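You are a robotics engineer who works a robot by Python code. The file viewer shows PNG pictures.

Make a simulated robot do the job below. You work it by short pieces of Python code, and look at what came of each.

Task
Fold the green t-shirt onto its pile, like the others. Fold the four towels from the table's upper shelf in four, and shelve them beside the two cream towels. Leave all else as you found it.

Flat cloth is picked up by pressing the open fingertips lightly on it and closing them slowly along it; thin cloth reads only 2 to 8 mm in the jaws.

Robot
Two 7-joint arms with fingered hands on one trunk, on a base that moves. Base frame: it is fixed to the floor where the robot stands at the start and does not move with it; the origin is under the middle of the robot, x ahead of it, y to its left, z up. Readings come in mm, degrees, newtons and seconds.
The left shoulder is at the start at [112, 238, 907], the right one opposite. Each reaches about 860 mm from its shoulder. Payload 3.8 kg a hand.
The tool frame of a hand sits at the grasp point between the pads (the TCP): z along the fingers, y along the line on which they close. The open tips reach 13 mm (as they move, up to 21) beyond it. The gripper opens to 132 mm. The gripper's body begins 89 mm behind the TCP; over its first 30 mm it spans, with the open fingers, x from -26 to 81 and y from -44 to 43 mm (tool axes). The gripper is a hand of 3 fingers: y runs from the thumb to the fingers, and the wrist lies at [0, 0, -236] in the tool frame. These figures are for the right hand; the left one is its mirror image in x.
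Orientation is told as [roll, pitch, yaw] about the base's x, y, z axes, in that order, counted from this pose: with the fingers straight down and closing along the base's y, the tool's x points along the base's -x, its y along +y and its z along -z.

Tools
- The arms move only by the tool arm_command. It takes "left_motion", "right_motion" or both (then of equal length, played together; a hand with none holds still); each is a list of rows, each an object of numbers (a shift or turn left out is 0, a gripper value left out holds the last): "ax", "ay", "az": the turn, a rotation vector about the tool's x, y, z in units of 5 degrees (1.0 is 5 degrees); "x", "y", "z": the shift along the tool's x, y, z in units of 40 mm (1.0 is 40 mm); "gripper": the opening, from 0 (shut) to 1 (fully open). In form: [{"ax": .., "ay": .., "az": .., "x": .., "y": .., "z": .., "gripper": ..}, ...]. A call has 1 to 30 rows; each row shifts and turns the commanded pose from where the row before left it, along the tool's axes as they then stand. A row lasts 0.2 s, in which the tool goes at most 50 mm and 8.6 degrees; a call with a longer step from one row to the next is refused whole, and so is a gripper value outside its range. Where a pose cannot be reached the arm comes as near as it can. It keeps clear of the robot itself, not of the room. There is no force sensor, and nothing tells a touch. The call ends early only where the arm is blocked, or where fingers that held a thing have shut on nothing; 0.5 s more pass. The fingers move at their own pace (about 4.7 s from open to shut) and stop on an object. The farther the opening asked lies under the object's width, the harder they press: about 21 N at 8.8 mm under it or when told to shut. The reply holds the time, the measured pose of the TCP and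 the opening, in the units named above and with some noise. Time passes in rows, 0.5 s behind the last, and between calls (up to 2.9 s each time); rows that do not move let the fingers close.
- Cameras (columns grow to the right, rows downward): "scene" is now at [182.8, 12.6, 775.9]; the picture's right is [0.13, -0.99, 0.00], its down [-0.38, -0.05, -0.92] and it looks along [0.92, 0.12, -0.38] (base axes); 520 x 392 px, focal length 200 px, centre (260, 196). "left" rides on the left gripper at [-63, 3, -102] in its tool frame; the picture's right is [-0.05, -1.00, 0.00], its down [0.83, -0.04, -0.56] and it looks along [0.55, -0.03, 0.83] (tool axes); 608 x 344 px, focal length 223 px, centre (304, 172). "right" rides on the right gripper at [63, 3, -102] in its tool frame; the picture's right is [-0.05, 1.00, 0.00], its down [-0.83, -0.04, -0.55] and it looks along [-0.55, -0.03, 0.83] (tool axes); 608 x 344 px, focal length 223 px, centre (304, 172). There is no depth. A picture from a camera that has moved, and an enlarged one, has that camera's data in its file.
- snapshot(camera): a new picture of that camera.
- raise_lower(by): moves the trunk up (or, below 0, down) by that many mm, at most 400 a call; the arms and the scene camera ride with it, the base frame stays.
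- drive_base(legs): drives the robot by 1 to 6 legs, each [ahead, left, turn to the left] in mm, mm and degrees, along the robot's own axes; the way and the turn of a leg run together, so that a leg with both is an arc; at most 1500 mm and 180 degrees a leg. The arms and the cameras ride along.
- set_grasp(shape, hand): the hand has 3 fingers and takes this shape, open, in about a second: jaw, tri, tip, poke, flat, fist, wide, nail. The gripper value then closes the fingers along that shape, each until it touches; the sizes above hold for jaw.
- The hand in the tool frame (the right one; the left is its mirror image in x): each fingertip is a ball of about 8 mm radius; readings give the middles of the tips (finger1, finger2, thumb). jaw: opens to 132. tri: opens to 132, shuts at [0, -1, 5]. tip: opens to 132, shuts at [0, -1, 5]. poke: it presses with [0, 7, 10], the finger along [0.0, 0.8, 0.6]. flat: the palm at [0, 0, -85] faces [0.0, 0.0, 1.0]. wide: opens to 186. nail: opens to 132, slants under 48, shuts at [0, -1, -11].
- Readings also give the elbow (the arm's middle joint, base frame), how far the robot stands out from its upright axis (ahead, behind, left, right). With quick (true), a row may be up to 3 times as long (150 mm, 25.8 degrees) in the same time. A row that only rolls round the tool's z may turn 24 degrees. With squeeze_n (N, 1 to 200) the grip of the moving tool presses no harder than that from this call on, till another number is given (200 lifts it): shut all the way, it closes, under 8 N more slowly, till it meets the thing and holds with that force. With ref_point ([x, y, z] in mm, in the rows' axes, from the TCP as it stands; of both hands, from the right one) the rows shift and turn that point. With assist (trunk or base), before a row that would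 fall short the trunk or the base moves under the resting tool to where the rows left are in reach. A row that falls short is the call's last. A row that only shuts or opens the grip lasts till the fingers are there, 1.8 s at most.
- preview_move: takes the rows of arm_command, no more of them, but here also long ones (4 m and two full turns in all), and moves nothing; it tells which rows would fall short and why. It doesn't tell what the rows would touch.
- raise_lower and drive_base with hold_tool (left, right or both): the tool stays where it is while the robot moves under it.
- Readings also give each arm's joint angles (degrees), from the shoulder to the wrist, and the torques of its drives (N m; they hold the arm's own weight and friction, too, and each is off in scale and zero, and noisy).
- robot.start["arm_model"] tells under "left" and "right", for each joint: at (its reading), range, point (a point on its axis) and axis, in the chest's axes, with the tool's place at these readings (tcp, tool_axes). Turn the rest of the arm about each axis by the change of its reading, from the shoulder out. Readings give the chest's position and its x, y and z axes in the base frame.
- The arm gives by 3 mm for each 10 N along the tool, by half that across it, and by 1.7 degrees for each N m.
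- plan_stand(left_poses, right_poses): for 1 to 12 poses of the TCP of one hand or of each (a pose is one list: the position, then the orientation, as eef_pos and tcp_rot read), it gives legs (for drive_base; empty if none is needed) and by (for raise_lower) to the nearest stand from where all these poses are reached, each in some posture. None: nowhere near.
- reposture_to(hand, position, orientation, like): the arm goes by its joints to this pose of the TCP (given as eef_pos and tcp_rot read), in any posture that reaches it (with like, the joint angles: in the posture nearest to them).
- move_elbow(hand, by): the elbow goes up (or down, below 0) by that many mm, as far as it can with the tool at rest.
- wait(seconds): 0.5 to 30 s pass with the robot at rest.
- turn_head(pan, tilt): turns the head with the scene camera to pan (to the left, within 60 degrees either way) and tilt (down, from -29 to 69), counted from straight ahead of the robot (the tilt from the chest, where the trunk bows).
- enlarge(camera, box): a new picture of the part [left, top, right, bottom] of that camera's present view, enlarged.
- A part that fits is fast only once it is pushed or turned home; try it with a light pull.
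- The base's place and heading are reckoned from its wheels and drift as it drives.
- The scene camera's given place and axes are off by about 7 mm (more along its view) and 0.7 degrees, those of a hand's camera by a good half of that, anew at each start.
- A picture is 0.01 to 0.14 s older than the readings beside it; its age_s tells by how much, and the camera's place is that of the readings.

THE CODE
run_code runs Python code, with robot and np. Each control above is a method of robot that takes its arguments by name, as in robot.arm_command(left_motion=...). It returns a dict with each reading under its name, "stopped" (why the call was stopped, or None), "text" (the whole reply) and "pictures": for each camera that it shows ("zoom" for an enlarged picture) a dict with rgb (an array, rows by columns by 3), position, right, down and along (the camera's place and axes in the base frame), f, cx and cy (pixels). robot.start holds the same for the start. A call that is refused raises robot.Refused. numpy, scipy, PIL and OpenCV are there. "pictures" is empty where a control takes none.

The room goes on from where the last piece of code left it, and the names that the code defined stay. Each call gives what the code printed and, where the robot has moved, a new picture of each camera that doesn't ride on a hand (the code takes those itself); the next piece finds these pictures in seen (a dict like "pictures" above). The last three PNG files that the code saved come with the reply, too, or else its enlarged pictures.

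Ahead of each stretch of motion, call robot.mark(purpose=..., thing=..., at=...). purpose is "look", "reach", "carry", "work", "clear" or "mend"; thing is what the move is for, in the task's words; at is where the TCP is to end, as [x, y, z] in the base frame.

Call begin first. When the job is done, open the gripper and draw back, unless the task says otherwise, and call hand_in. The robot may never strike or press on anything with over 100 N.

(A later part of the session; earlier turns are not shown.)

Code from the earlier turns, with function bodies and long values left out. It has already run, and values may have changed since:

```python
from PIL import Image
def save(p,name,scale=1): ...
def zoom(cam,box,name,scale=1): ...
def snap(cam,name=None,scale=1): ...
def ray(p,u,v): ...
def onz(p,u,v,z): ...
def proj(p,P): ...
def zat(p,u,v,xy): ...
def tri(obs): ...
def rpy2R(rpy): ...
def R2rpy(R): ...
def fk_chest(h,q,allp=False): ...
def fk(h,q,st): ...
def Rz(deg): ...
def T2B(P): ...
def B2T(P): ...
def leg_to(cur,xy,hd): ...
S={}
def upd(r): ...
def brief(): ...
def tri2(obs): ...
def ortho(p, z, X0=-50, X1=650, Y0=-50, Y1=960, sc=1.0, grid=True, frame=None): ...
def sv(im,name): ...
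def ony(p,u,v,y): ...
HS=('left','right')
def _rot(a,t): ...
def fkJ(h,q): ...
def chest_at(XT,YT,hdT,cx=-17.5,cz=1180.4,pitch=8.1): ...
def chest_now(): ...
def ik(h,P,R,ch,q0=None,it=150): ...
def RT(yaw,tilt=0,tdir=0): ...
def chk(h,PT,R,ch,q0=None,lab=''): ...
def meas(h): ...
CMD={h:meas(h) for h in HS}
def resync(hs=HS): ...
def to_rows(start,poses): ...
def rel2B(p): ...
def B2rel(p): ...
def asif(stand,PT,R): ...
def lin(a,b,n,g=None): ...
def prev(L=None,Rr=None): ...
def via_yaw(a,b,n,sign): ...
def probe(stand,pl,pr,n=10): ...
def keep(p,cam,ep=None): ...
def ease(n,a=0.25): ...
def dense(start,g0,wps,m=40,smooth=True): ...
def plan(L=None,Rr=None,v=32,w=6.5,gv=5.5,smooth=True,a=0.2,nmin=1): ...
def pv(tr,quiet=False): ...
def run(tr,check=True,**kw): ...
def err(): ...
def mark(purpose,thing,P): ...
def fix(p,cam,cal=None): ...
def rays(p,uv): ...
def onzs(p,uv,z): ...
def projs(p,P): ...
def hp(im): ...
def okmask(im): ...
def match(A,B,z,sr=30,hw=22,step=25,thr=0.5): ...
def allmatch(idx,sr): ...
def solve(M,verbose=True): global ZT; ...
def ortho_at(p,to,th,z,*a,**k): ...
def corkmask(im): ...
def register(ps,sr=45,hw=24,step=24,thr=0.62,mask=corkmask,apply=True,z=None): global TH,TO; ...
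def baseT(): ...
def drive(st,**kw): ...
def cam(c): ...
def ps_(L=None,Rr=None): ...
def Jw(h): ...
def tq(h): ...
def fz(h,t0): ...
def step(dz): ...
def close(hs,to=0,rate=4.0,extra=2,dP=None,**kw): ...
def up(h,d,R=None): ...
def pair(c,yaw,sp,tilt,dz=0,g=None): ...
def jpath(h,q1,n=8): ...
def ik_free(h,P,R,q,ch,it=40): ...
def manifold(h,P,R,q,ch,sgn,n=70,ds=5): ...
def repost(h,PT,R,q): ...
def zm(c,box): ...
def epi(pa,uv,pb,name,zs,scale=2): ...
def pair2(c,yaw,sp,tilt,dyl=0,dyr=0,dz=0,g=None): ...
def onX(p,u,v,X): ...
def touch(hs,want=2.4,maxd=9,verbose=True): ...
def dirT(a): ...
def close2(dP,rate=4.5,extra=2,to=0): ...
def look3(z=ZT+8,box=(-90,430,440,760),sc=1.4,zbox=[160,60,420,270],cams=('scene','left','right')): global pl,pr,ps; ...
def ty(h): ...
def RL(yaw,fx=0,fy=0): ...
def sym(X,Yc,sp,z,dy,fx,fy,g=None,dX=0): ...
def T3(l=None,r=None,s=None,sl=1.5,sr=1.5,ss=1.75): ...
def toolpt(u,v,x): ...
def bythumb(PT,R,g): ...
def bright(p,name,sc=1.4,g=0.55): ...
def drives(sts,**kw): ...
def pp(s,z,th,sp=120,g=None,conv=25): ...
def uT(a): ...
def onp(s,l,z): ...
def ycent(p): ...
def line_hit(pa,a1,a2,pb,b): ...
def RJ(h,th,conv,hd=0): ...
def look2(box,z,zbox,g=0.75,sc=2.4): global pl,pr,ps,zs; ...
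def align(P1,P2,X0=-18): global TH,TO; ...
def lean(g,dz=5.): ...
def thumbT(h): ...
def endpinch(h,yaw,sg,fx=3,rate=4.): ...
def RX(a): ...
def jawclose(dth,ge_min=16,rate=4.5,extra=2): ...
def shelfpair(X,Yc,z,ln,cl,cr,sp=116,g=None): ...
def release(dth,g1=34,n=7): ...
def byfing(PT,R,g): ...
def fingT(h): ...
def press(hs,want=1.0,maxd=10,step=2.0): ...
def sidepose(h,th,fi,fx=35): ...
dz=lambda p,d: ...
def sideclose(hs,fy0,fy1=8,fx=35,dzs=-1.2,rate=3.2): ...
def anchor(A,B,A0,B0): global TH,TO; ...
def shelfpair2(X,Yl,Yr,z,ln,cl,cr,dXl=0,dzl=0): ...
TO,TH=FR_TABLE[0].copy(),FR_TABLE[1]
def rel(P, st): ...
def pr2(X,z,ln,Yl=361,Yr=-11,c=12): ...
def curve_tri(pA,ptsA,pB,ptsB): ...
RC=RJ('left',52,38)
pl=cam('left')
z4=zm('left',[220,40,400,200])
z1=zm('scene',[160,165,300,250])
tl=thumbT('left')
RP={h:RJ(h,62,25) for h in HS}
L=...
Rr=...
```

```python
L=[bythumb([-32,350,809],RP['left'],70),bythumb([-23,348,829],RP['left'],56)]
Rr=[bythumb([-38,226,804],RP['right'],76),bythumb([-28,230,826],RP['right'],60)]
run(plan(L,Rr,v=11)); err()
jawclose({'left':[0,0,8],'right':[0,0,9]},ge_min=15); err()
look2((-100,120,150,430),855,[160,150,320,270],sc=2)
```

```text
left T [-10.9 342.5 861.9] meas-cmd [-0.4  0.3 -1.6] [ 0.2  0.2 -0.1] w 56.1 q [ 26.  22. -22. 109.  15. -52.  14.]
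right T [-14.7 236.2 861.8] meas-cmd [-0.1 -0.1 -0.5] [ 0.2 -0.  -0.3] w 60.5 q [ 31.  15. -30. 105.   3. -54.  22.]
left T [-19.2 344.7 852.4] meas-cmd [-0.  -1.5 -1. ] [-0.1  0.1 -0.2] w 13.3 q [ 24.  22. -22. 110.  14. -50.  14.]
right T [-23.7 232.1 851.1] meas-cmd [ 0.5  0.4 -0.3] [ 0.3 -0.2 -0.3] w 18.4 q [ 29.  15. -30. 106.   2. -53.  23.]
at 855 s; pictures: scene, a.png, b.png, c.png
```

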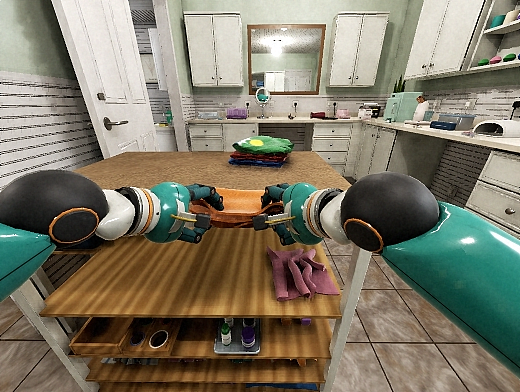

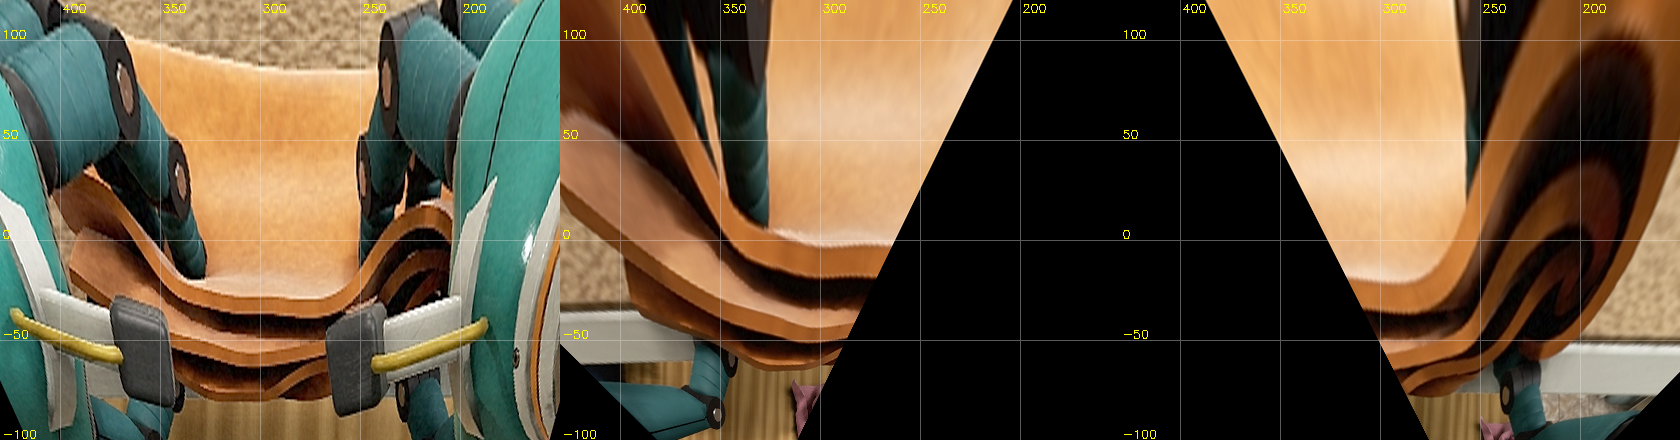

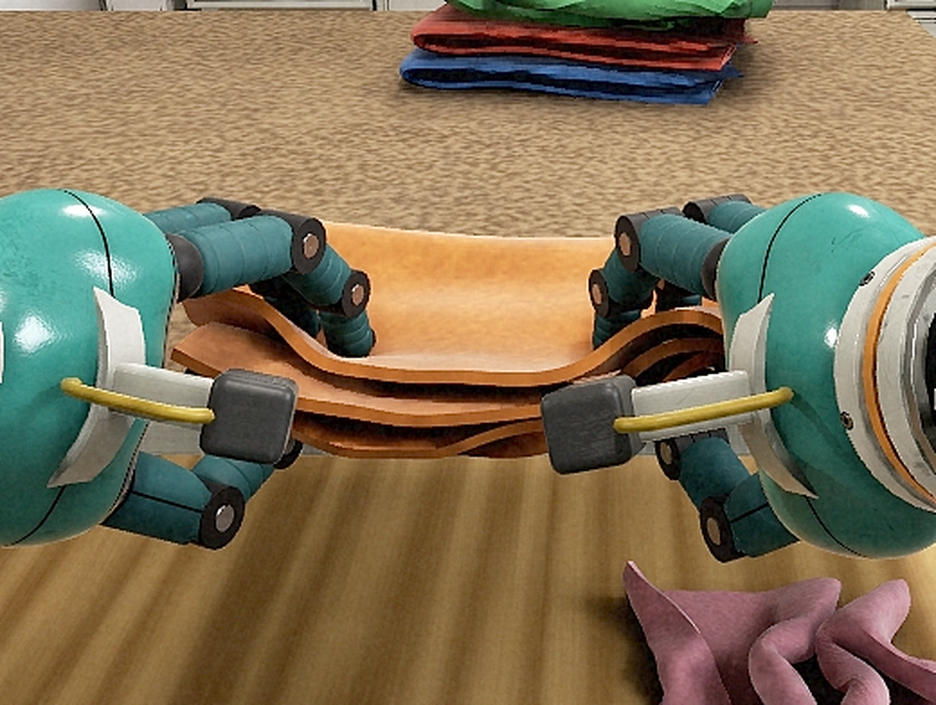

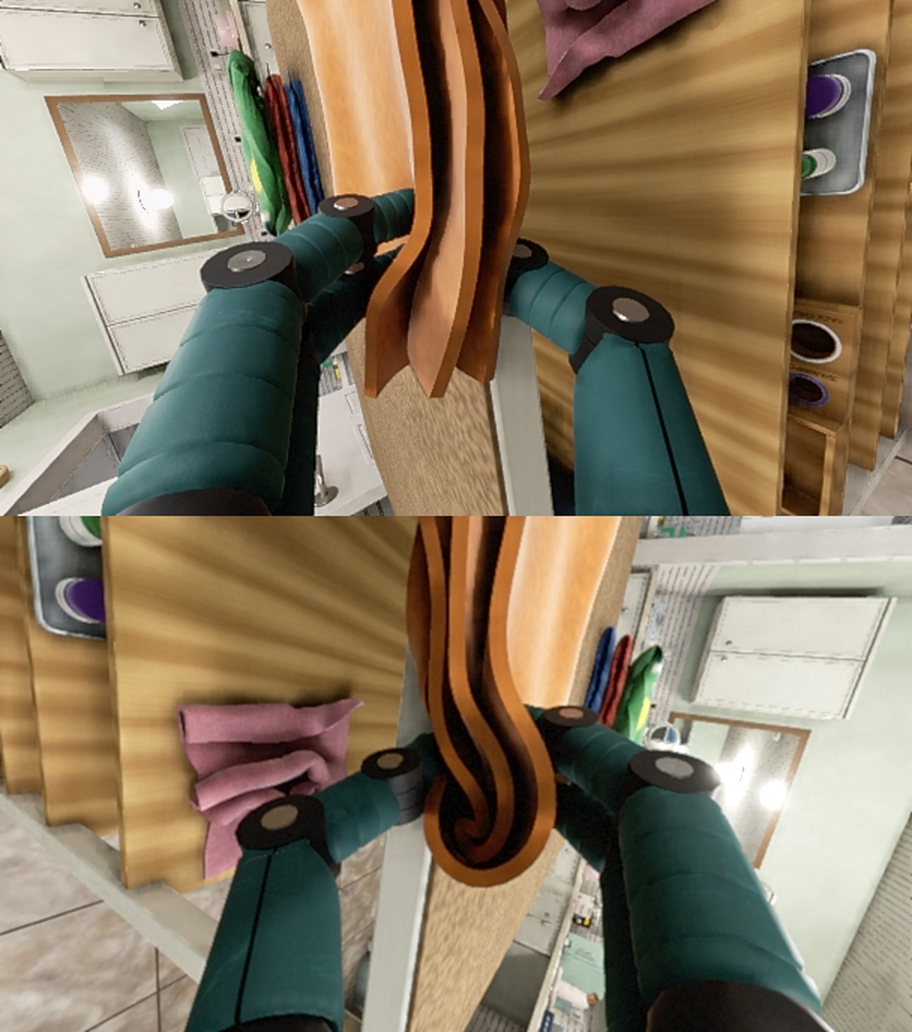

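```python
def pk(X,z,ln,Yl=347,Yr=231): return (T2B([X+4,Yl,z]),RJ('left',ln,25),None),(T2B([X,Yr,z]),RJ('right',ln,25),None)
W=[pk(-24,885,61),pk(-30,950,58),pk(-44,1035,56)]
mark('carry','orange towel',T2B([-44,289,1035]))
run(plan([w[0] for w in W],[w[1] for w in W],v=20)); err()
look2((-100,120,150,430),855,[170,80,330,200],sc=1)
```

```text
left T [ -41.3  345.5 1032.1] meas-cmd [-1.3 -1.5 -2.9] [ 0.1  0.2 -0.3] w 11.6 q [ 45.  26. -14. 126.  27. -90.  21.]
right T [ -44.6  231.3 1033.9] meas-cmd [-0.6  0.3 -1.1] [-0.1 -0.  -0.2] w 15.6 q [ 49.  14. -21. 122.  15. -94.  23.]
at 858 s; pictures: scene, a.png, b.png, c.png
```

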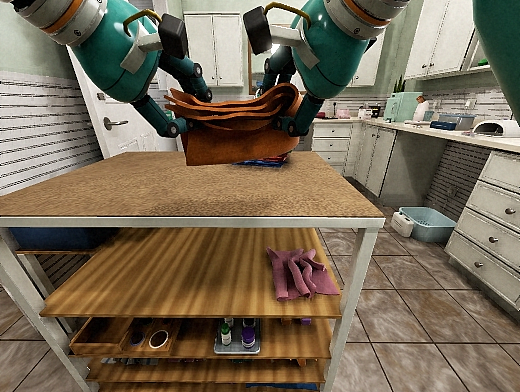

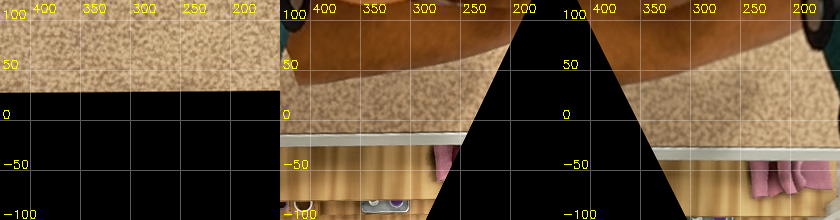

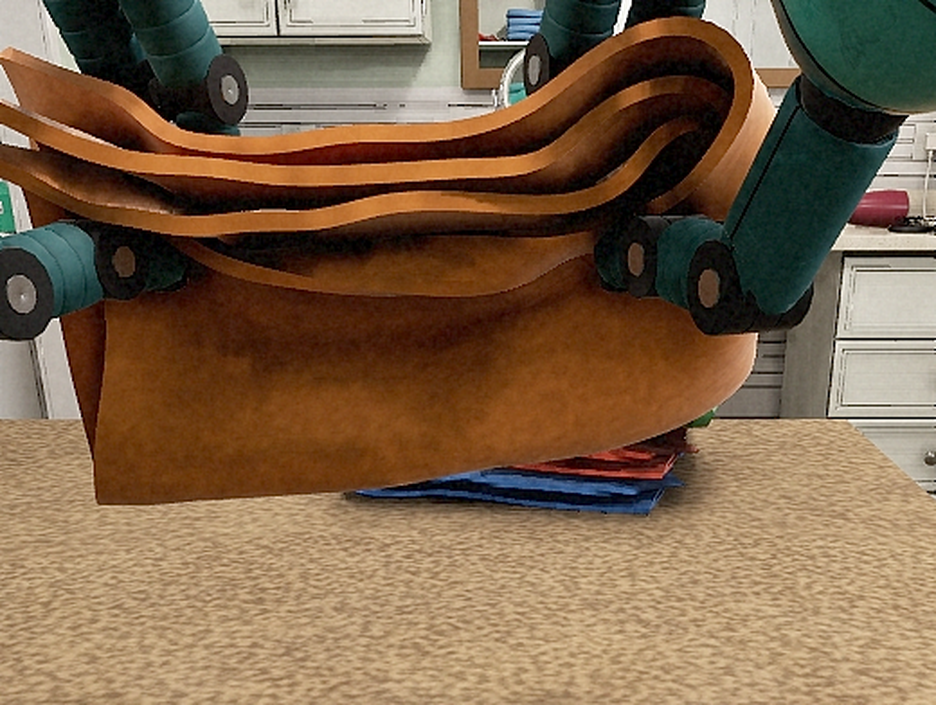

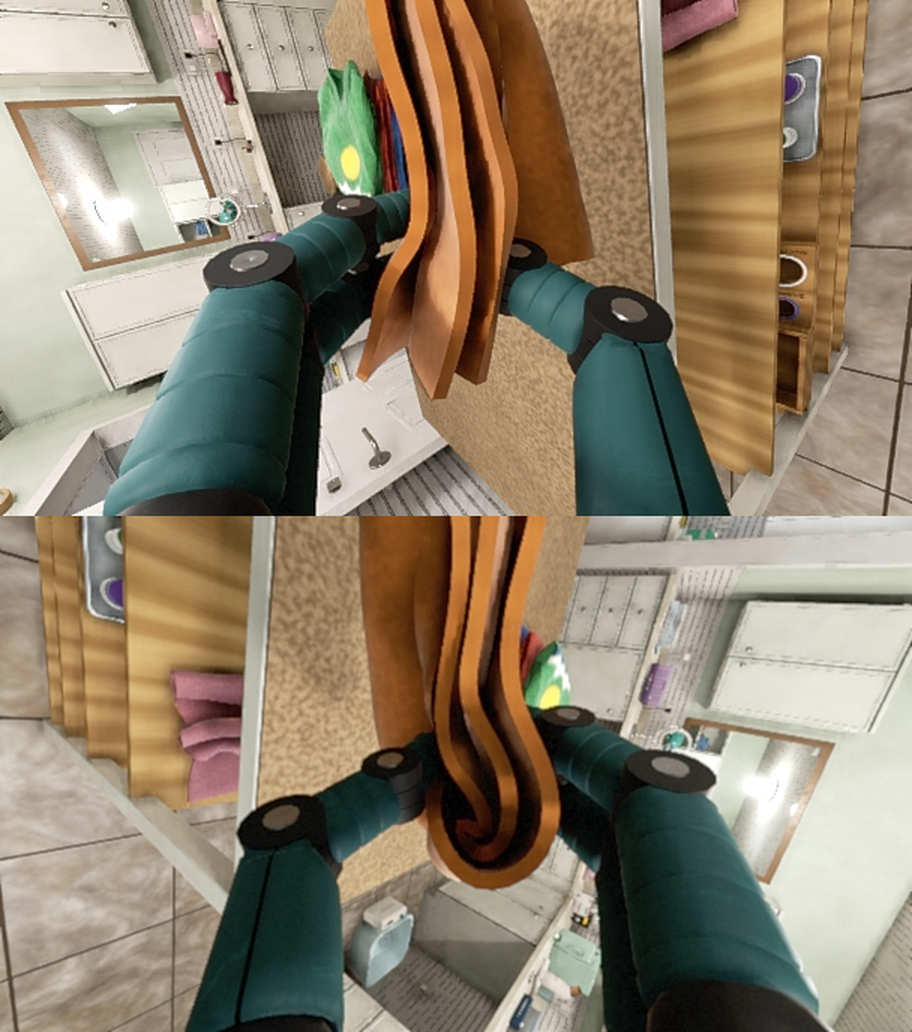

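```python
PINK0=zm('scene',[250,235,350,310])
FR_TABLE=(TO.copy(),TH)
mark('carry','orange towel',T2B([-1340,520,1035]))
drives([(-720,400,80),(-810,560,180)]); err()
ps=cam('scene'); zs=zm('scene',[130,130,390,326]); bright(zs,'b.png',1.9,0.7); bright(PINK0,'a.png',1.9,0.7)
```

```text
base [-813.62  555.51  179.66] None
left T [-1347.7   463.   1032.2] meas-cmd [0. 0. 0.] [0. 0. 0.] w 10.5 q [ 45.  26. -14. 126.  27. -90.  21.]
right T [-1343.2   577.   1033.4] meas-cmd [0. 0. 0.] [0. 0. 0.] w 15.6 q [ 49.  14. -22. 122.  15. -94.  23.]
at 867 s; pictures: scene, b.png, a.png
```

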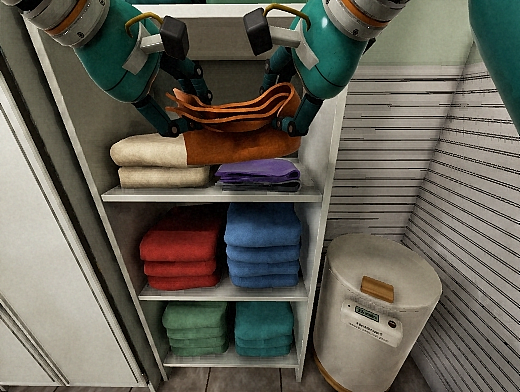

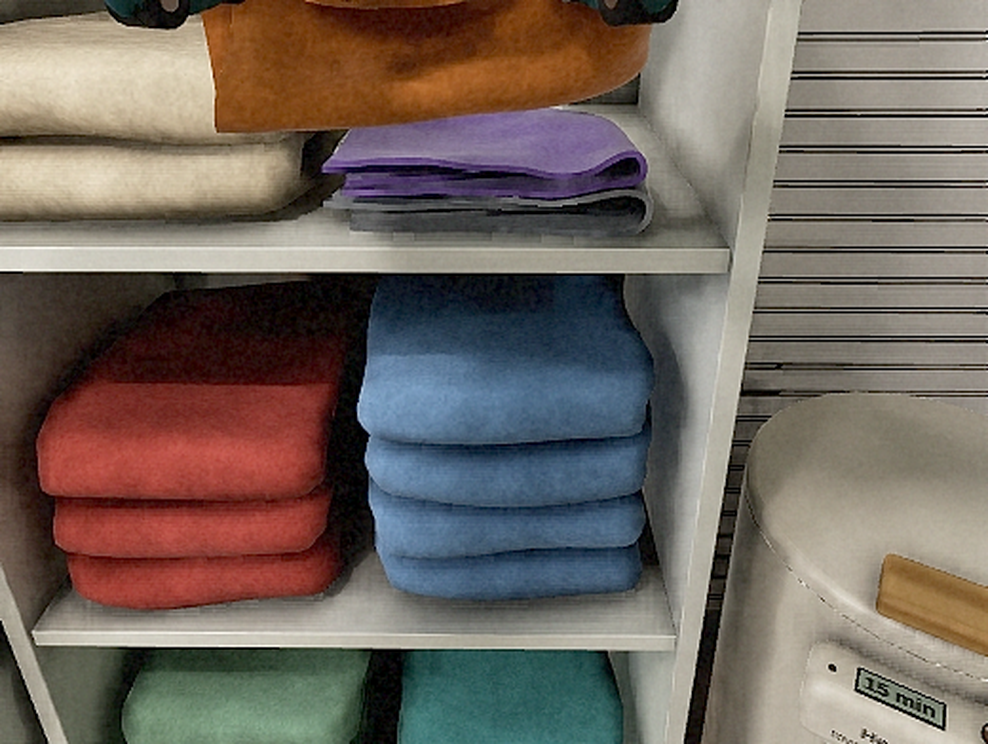

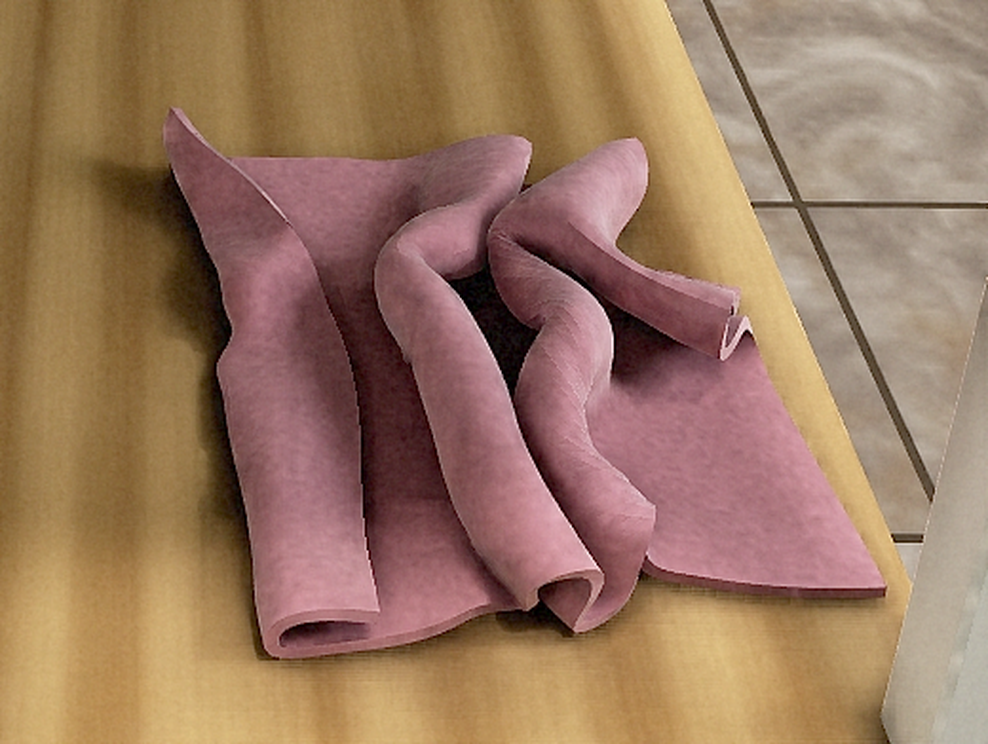

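```python
za=zm('scene',[85,175,145,220]); zb=zm('scene',[285,175,345,220])
sv(np.hstack([((np.asarray(z['rgb'])/255.)**0.7*255).astype('uint8') for z in (za,zb)]),'a.png')
print(B2T(onz(ps,101.5,195.3,848)),B2T(onz(zs,729/1.9,248/1.9,848)))
```

```text
[-1456.72   174.76   848.  ] [-1459.8    706.38   848.  ]
at 868 s; pictures: a.png
```

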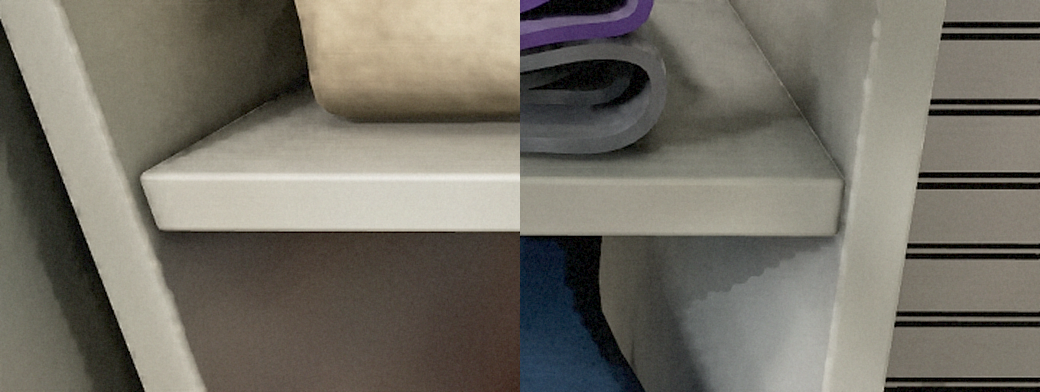

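```python
A=B2T(onz(za,141,176,848)); Bq=B2T(onz(zb,843-520,178,848)); print(A,Bq)
anchor(A,Bq,(-1452,157),(-1464,686))
err()
for nm,(u,v),X in [('purple left',(322,170),-1478),('purple spine',(648,168),-1482),('purple top spine',(625,151),-1482),('purple top mid',(480,166),-1480),('grey left',(322,205),-1476),('grey spine',(655,210),-1478)]:
    print(nm,np.round(onX(zs,u/1.9,v/1.9,X)))
print('purple far',[np.round(onX(zs,u/1.9,v/1.9,-1590)) for u,v in[(350,130),(560,109),(605,118)]])
Xh=B2T(S['left_eef_pos'])[0]
print('held: bottom left',np.round(onX(ps,187,165,Xh-12)),'spine',np.round(onX(ps,301,140,Xh-12)),'top left',np.round(onX(ps,167,94,Xh+20)))
```

```text
[-1457.51   173.73   848.  ] [-1458.96   706.81   848.  ]
turned -1.14 base [-815.82  549.59  180.81]
left T [-1347.9   446.4  1032.2] meas-cmd [0. 0. 0.] [0. 0. 0.] w 10.5 q [ 45.  26. -14. 126.  27. -90.  21.]
right T [-1345.7   560.5  1033.4] meas-cmd [0. 0. 0.] [0. 0. 0.] w 15.6 q [ 49.  14. -22. 122.  15. -94.  23.]
purple left [-1478.   428.   894.]
purple spine [-1482.   635.   895.]
purple top spine [-1482.   619.   906.]
purple top mid [-1480.   528.   896.]
grey left [-1476.   426.   870.]
grey spine [-1478.   641.   868.]
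purple far [array([-1590.,   424.,   888.]), array([-1590.,   585.,   906.]), array([-1590.,   620.,   899.])]
held: bottom left [-1360.   410.   951.] spine [-1360.   606.   995.] top left [-1328.   410.  1061.]
at 868 s; pictures: none, as the robot has not moved
```

```python
zu=zm('scene',[170,0,270,75]); bright(zu,'a.png',1.5,0.7)
print([np.round(onX(ps,215,v,-1458)) for v in (5,33,57)])
```

```text
[array([-1458.,   460.,  1199.]), array([-1458.,   457.,  1162.]), array([-1458.,   454.,  1127.])]
at 868 s; pictures: a.png
```

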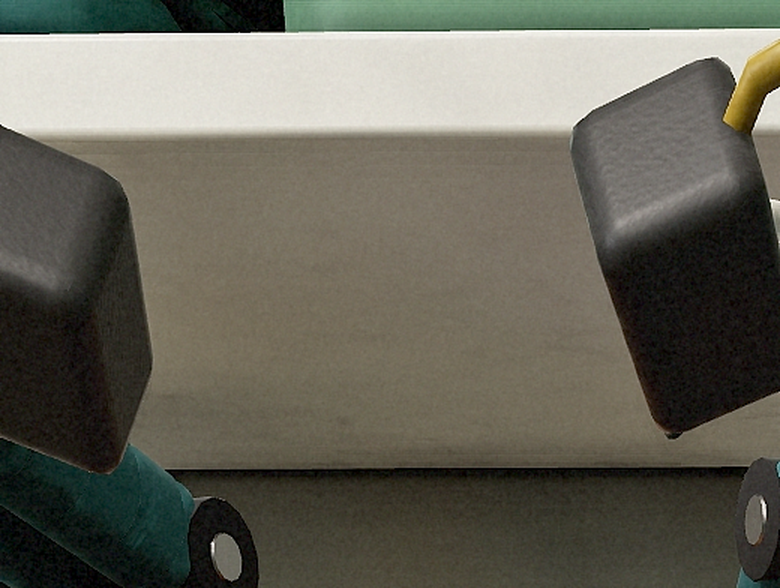

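```python
mark('carry','orange towel',T2B([-1604,530,1015]))
drive((-985,563,180.3)); err()
W=[shelfpair2(-1560,470,587,1027,59,22,16,-3),shelfpair2(-1604,471,588,1016,62,22,11,-3)]
run(plan([w[0] for w in W],[w[1] for w in W],v=16)); err()
ps=cam('scene'); pl=cam('left'); pr=cam('right'); zs=zm('scene',[150,80,350,250]); bright(zs,'b.png',1.9,0.65)
im=Image.fromarray(((np.vstack([pl['rgb'],pr['rgb']])/255.)**0.7*255).astype('uint8')); im.resize((im.width*3//2,im.height*3//2),Image.LANCZOS).save('c.png')
```

```text
base [-984.12  563.84  180.21] None head pan, tilt: [0.1, 24.9]
left T [-1516.8   464.1  1032. ] meas-cmd [0. 0. 0.] [0. 0. 0.] w 10.5 q [ 45.  26. -14. 126.  27. -90.  21.]
right T [-1514.    578.4  1033.2] meas-cmd [0. 0. 0.] [0. 0. 0.] w 15.6 q [ 49.  14. -22. 122.  15. -94.  23.]
left T [-1606.7   472.7  1016.1] meas-cmd [0.3 1.7 0.1] [ 0.  -0.1 -0.4] w 10.5 q [ 48.  23. -16. 108.  22. -72.  17.]
right T [-1603.1   586.1  1016.6] meas-cmd [ 0.9 -1.9  0.6] [-0.1 -0.2  0.3] w 14.6 q [ 52.  11. -24. 105.  -1. -80.  31.]
at 872 s; pictures: scene, b.png, c.png
```

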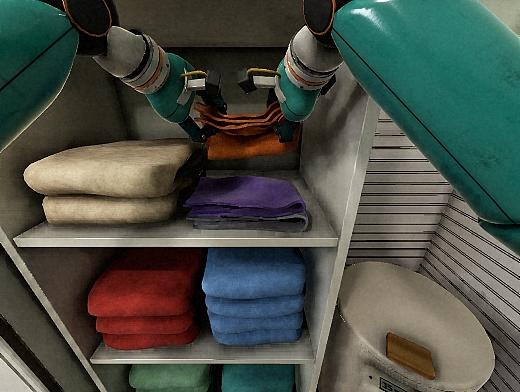

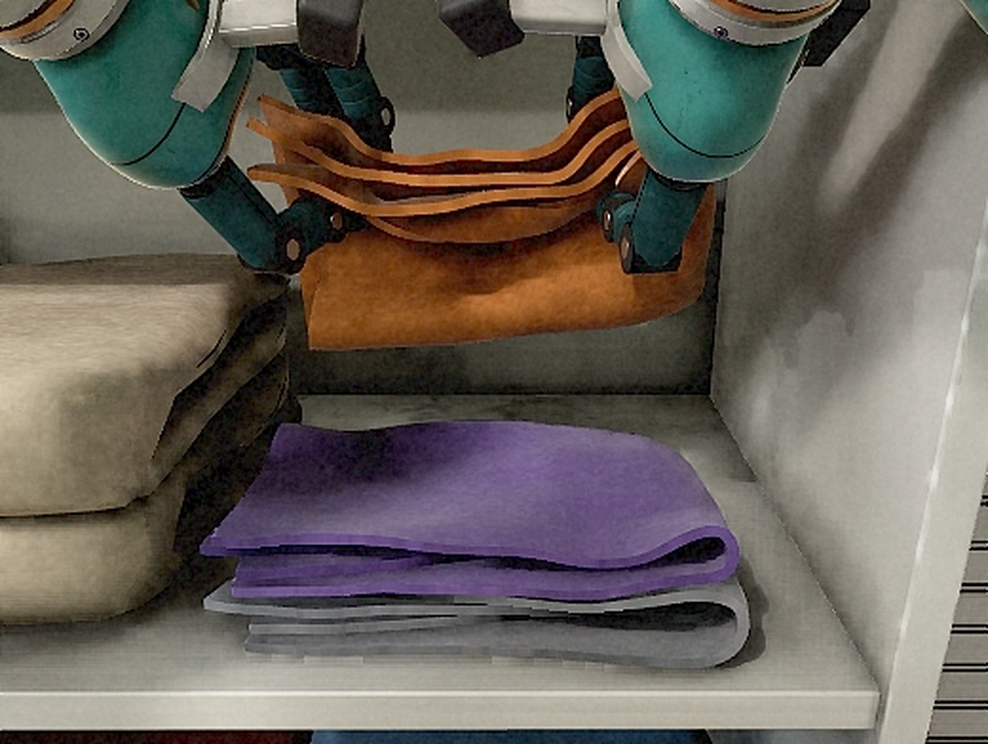

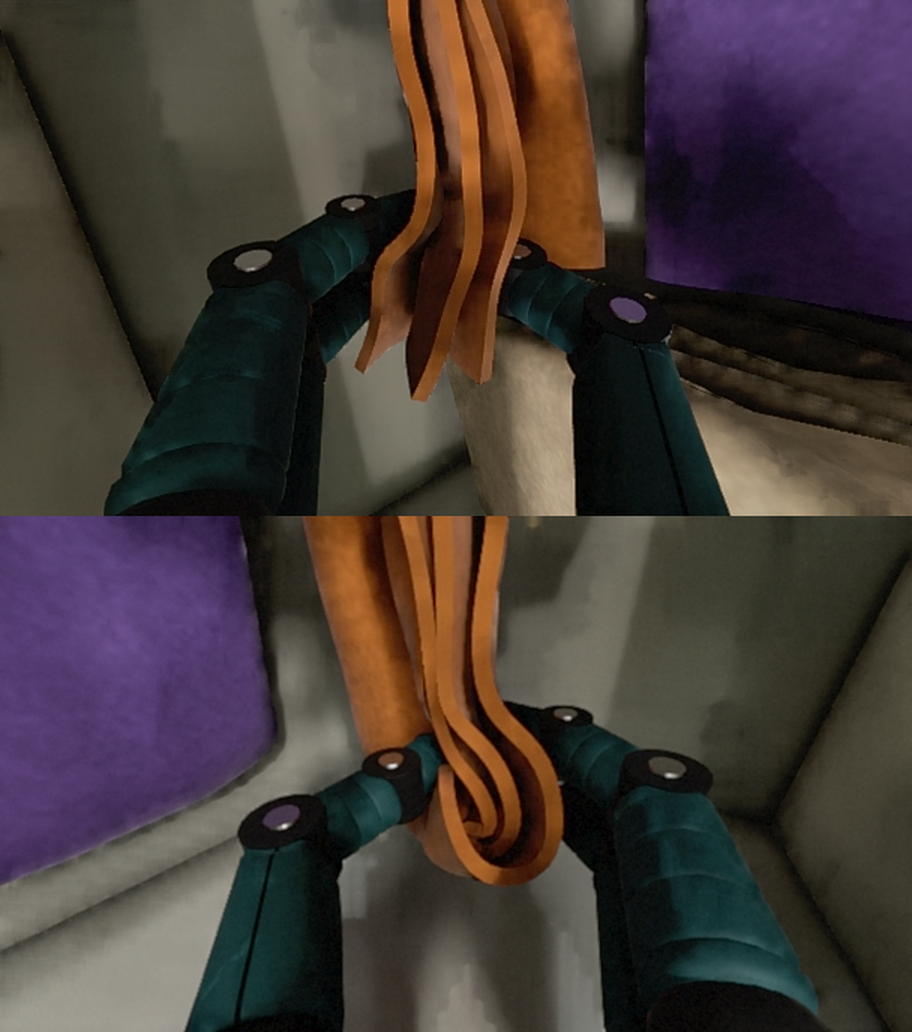

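```python
print('orange BL',tri2([(zs,310/1.9,349/1.9),(pl,605/1.5,267/1.5)]))
print('purple far left',tri2([(zs,277/1.9,423/1.9),(pl,646/1.5,277/1.5)]))
print('purple far right',tri2([(zs,665/1.9,445/1.9),(pr,272/1.5,(745-516)/1.5)]))
print('orange spine',np.round(onX(zs,716/1.9,250/1.9,-1625)), np.round(onX(zs,690/1.9,305/1.9,-1625)))
print('purple near',np.round(onX(zs,200/1.9,548/1.9,-1478)),np.round(onX(zs,738/1.9,550/1.9,-1482)),np.round(onX(zs,235/1.9,580/1.9,-1482)))
print('board',np.round(B2T(onz(zs,879/1.9,693/1.9,848))),np.round(B2T(onz(zs,10/1.9,693/1.9,848))))
```

```text
orange BL (array([-1608.88,   444.02,   940.21]), [array([0.2, 0. ]), array([0. , 0.2])])
purple far left (array([-1615.83,   423.74,   899.05]), [array([3.1, 0.5]), array([0.1, 3.5])])
purple far right (array([-1607.19,   613.81,   889.98]), [array([-6.5,  2.1]), array([2.8, 7.1])])
orange spine [-1625.   641.   986.] [-1625.   630.   959.]
purple near [-1478.   431.   899.] [-1482.   632.   897.] [-1482.   440.   883.]
board [-1461.   686.   848.] [-1456.   359.   848.]
at 872 s; pictures: none, as the robot has not moved
```

```python
W=[shelfpair2(-1594,467,584,982,61,22,11,-3),shelfpair2(-1560,467,584,953,57,22,14,-3),shelfpair2(-1507,467,584,927,50,22,20,0)]
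mark('carry','orange towel',T2B([-1507,525,927]))
run(plan([w[0] for w in W],[w[1] for w in W],v=12)); err()
ps=cam('scene'); pl=cam('left'); pr=cam('right'); zs=zm('scene',[150,110,350,260]); bright(zs,'b.png',1.9,0.65)
im=Image.fromarray(((np.vstack([pl['rgb'],pr['rgb']])/255.)**0.7*255).astype('uint8')); im.resize((im.width*3//2,im.height*3//2),Image.LANCZOS).save('c.png')
```

```text
left T [-1506.8   468.4   927.5] meas-cmd [0.2 1.4 0.5] [ 0.4  0.2 -0.3] w 10.5 q [ 35.  23. -21. 122.  19. -83.  21.]
right T [-1506.9   582.4   927. ] meas-cmd [ 0.1 -1.6 -0. ] [-0.2 -0.   0.1] w 14.3 q [ 40.  13. -28. 117.   7. -87.  27.]
at 875 s; pictures: scene, b.png, c.png
```

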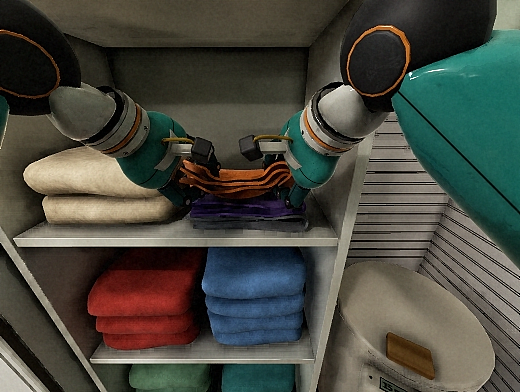

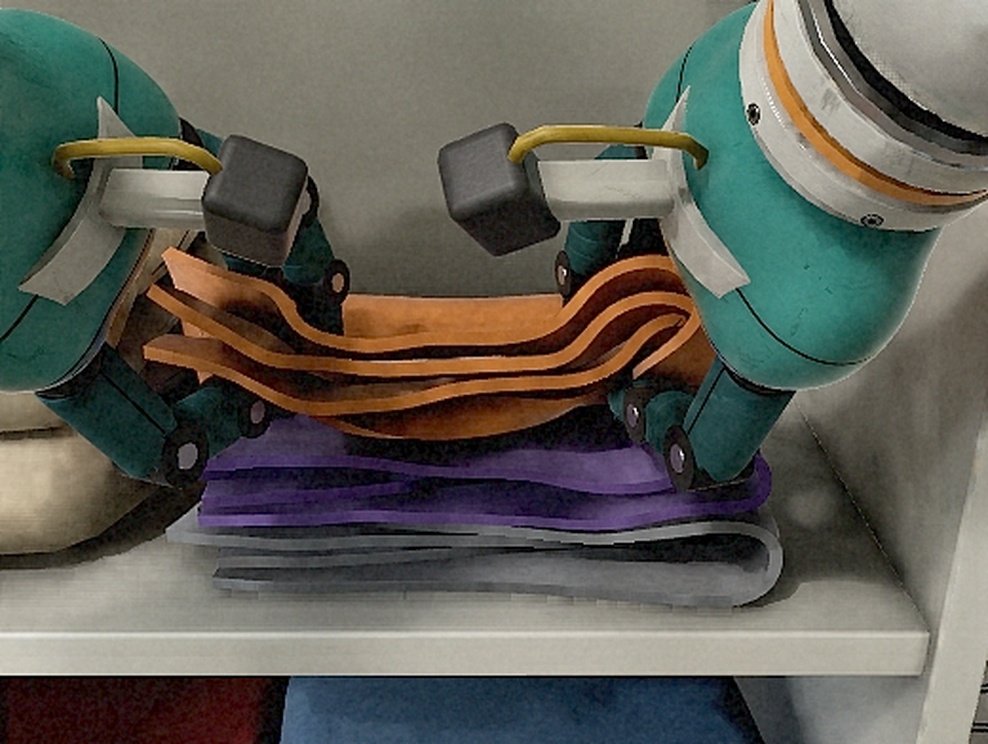

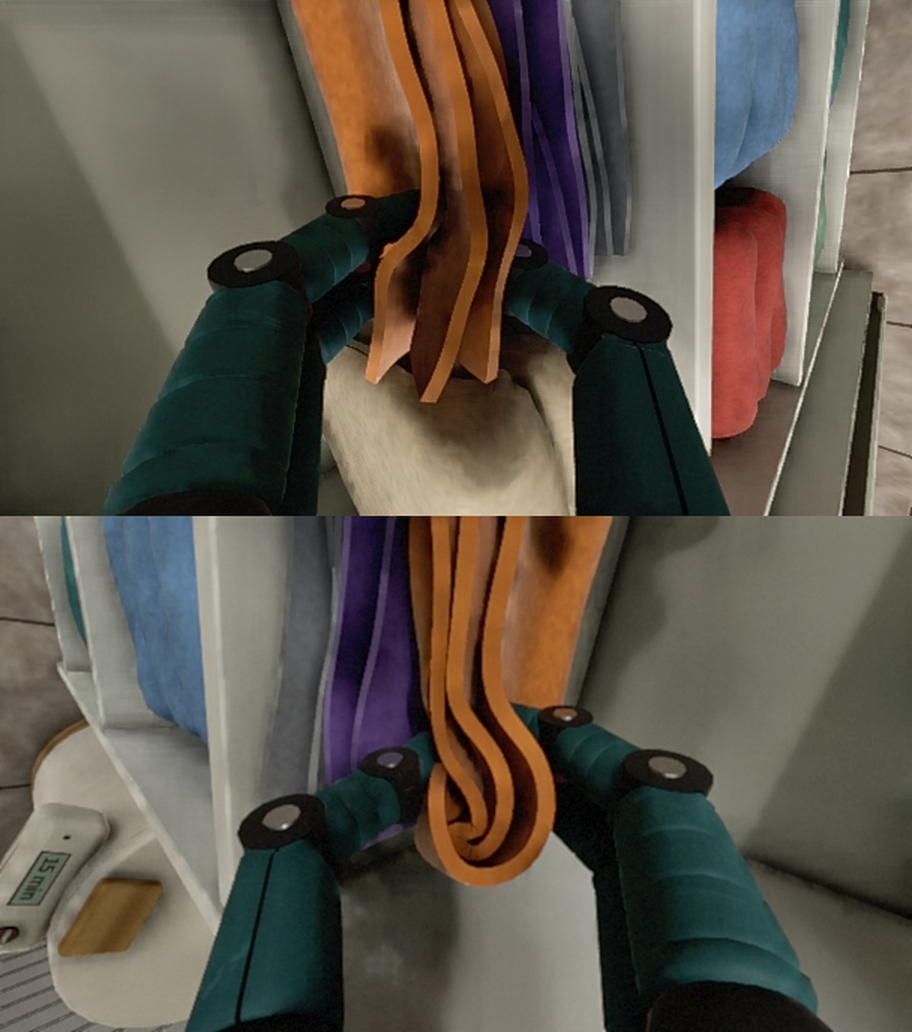

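```python
mark('clear','orange towel',T2B([-1385,525,960]))
release({'left':[3,0,-1],'right':[3,0,-1]})
tl=thumbT('left'); tr_=thumbT('right'); print(tl,tr_)
Rl=CMD['left'][1]; Rq=CMD['right'][1]
L=[bythumb(tl+[18,-2,0],Rl,40),bythumb(tl+[42,-6,0],Rl,44),bythumb(tl+[115,-22,20],Rl,44)]
Rr=[bythumb(tr_+[18,2,0],Rq,42),bythumb(tr_+[42,5,0],Rq,46),bythumb(tr_+[115,10,20],Rq,46)]
run(plan(L,Rr,v=15)); err()
ps=cam('scene'); pl=cam('left'); pr=cam('right'); zs=zm('scene',[160,130,340,260]); bright(zs,'b.png',1.9,0.65)
im=Image.fromarray(((np.vstack([pl['rgb'],pr['rgb']])/255.)**0.7*255).astype('uint8')); im.resize((im.width*3//2,im.height*3//2),Image.LANCZOS).save('c.png')
```

```text
[-1498.35   464.72   912.51] [-1497.12   586.5    911.06]
preview 9 rows [('left hand would fall short', 'row 9 (row 9: joint 4 at its end (1 is at the shoulder); short by 7.0 mm and 0.0 degrees; the last pose is in reach with the trunk moved by -250.0 mm; with assist the robot looks for a place from which the rows are in reach)')]
Traceback (most recent call last):
  File "code305", line 7, in <module>
    run(plan(L,Rr,v=15)); err()
    ~~~^^^^^^^^^^^^^^^^^
  File "code18", line 40, in run
    if check and not pv(tr,True): raise RuntimeError('preview fails')
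                                  ^^^^^^^^^^^^^^^^^^^^^^^^^^^^^^^^^^^
RuntimeError: preview fails
at 877 s; pictures: scene
```

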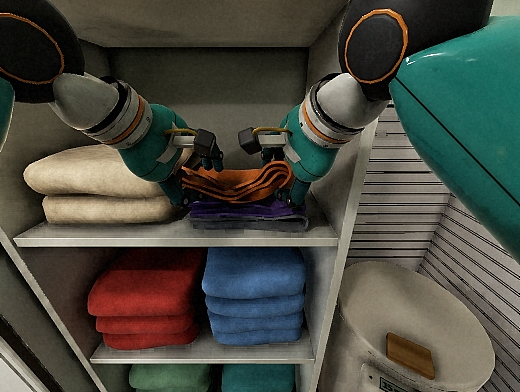

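```python
L=[bythumb(tl+[18,-2,0],Rl,40),bythumb(tl+[42,-6,0],Rl,44),bythumb(tl+[92,-24,6],Rl,44)]
Rr=[bythumb(tr_+[18,2,0],Rq,42),bythumb(tr_+[42,5,0],Rq,46),bythumb(tr_+[92,12,6],Rq,46)]
run(plan(L,Rr,v=15)); err()
ps=cam('scene'); pl=cam('left'); pr=cam('right'); zs=zm('scene',[160,130,340,260]); bright(zs,'b.png',1.9,0.65)
im=Image.fromarray(((np.vstack([pl['rgb'],pr['rgb']])/255.)**0.7*255).astype('uint8')); im.resize((im.width*3//2,im.height*3//2),Image.LANCZOS).save('c.png')
```

```text
left T [-1421.2   448.1   944.8] meas-cmd [ 0.8  1.1 -0. ] [0.2 0.1 0. ] w 42.2 q [ 27.  26. -20. 140.  18. -93.  25.]
right T [-1421.4   593.    943.9] meas-cmd [ 0.2  0.5 -0.2] [-0.2 -0.1 -0.1] w 43.5 q [ 33.  13. -33. 134.   2. -99.  30.]
at 880 s; pictures: scene, b.png, c.png
```

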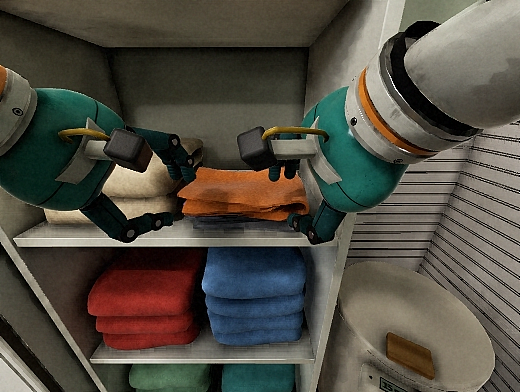

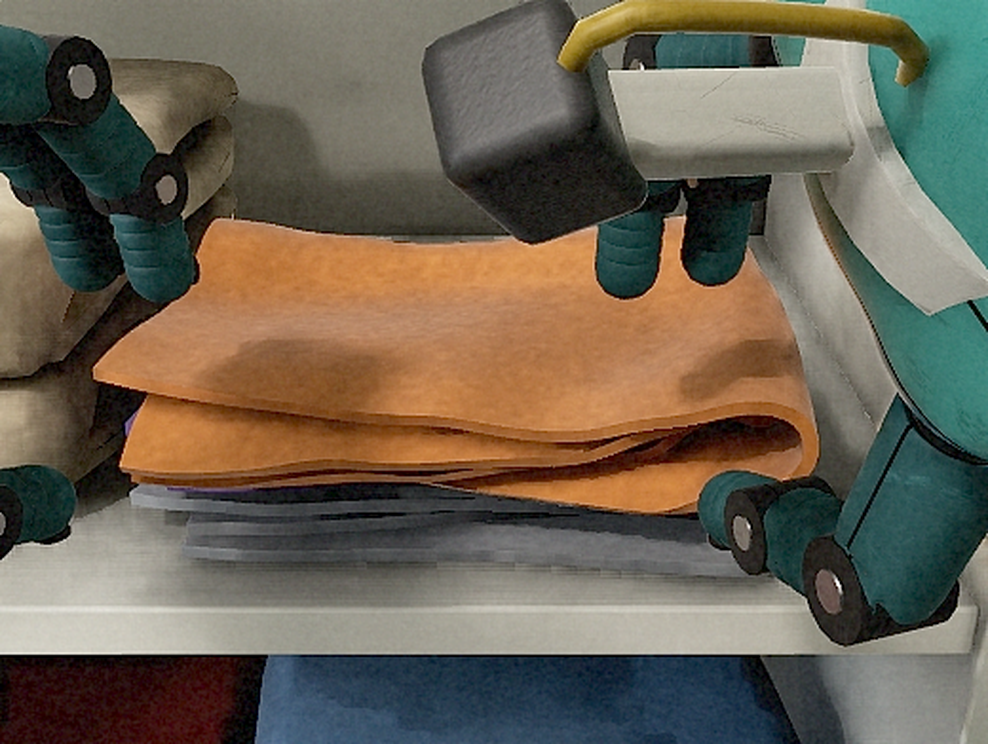

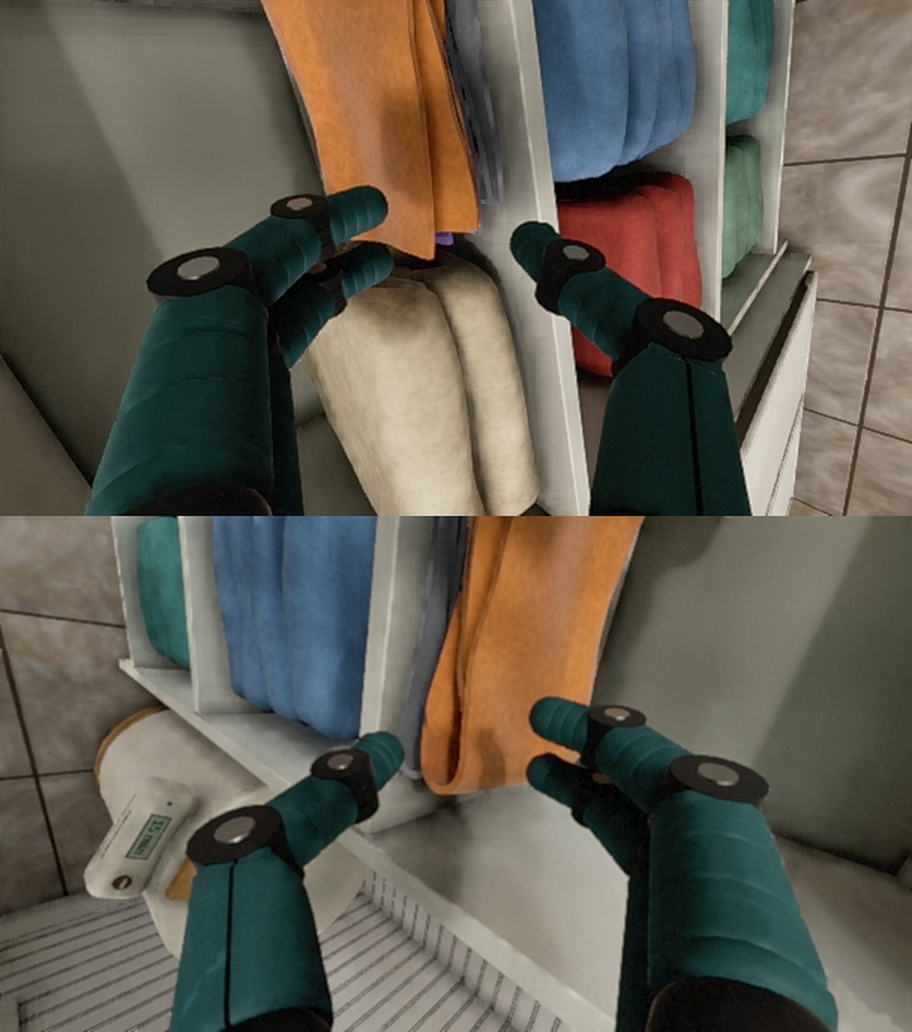

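```python
print('top corner',tri2([(zs,93/1.9,378/1.9),(pl,433/1.5,260/1.5)]))
print('2nd corner',tri2([(zs,120/1.9,466/1.9),(pl,476/1.5,232/1.5)]))
print('far left',tri2([(zs,216/1.9,220/1.9),(pl,330/1.5,215/1.5)]))
print('spine near',tri2([(zs,818/1.9,450/1.9),(pr,440/1.5,(793-516)/1.5)]))
print('grey corner',tri2([(zs,182/1.9,558/1.9),(pl,501/1.5,202/1.5)]))
print('bottom layer near',np.round(B2T(onz(zs,640/1.9,513/1.9,890))),np.round(B2T(onz(zs,640/1.9,513/1.9,896))))
print('far mid',np.round(B2T(onz(zs,450/1.9,243/1.9,922))))
```

```text
top corner (array([-1503.4 ,   413.7 ,   904.17]), [array([ 2.8, -2.4]), array([1.9, 1.2])])
2nd corner (array([-1479.32,   428.3 ,   885.78]), [array([ 3.2, -2.2]), array([1.8, 1.5])])
far left (array([-1499.34,   458.82,   958.24]), [array([-0.2, -4.2]), array([ 3.2, -0.8])])
spine near (array([-1459.99,   631.71,   901.69]), [array([-0.9,  0.7]), array([0.3, 0.6])])
grey corner (array([-1501.55,   434.63,   838.56]), [array([ 4.2, -3.3]), array([2.4, 1.9])])
bottom layer near [-1446.   582.   890.] [-1436.   581.   896.]
far mid [-1584.   518.   922.]
at 880 s; pictures: none, as the robot has not moved
```

```python
FR_SHELF=(TO.copy(),TH)
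TO,TH=FR_TABLE[0].copy(),FR_TABLE[1]
print(baseT())
for nm,(u,v),z in [('flap corner',(378,614),540),('roll bottom',(272,657),522),('lower edge',(420,640),522),('r1 left',(528,608),524),('r1 top',(585,572),552),('r1/r2 bottom',(578,632),522),('r2 top',(652,510),556),('r2 right foot',(650,572),522),('R corner',(886,597),520),('right side',(750,335),524),('far L corner',(175,108),580),('far edge',(300,158),524),('leg',(883,715),520)]:
    print(nm,np.round(B2T(onz(PINK0,u/1.9,v/1.9,z))))
sv(ortho(PINK0,530,-30,330,-20,300,2.8),'a.png')
```

```text
[-982.02  573.14  179.06]
flap corner [ 36. 171. 540.]
roll bottom [ 35. 201. 522.]
lower edge [ 41. 156. 522.]
r1 left [ 51. 122. 524.]
r1 top [ 40. 110. 552.]
r1/r2 bottom [ 44. 108. 522.]
r2 top [ 59.  86. 556.]
r2 right foot [ 65.  81. 522.]
R corner [ 58.  10. 520.]
right side [162.  21. 524.]
far L corner [216. 225. 580.]
far edge [255. 173. 524.]
leg [ 19.  25. 520.]
at 880 s; pictures: a.png
```

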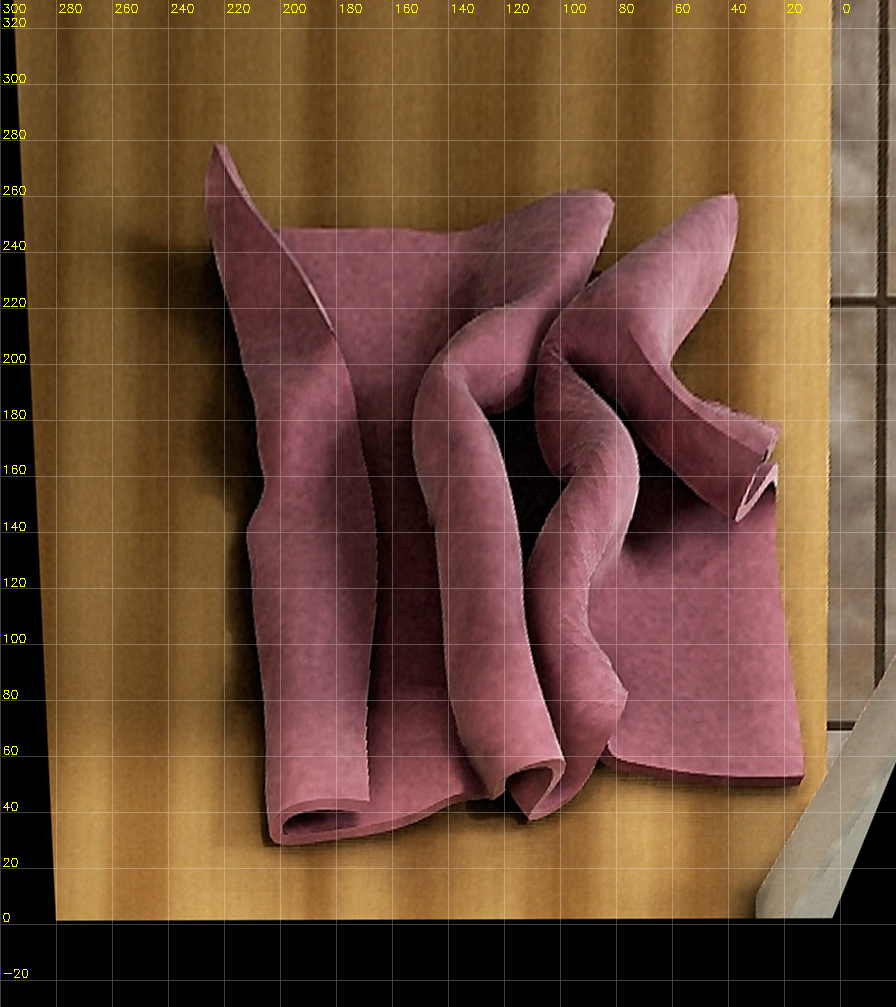

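```python
mark('reach','pink towel',T2B([-210,230,944]))
drives([(-760,520,255),(-650,230,360)]); err()
ps=cam('scene'); bright(ps,'a.png',2,0.75)
```

```text
base [-647.63  231.42   -0.34] None
left T [-208.3  341.3  945.4] meas-cmd [0. 0. 0.] [0. 0. 0.] w 42.2 q [ 27.  26. -20. 140.  18. -93.  25.]
right T [-210.2  196.5  943.9] meas-cmd [0. 0. 0.] [0. 0. 0.] w 43.5 q [ 33.  13. -33. 134.   2. -99.  30.]
at 888 s; pictures: scene, a.png
```

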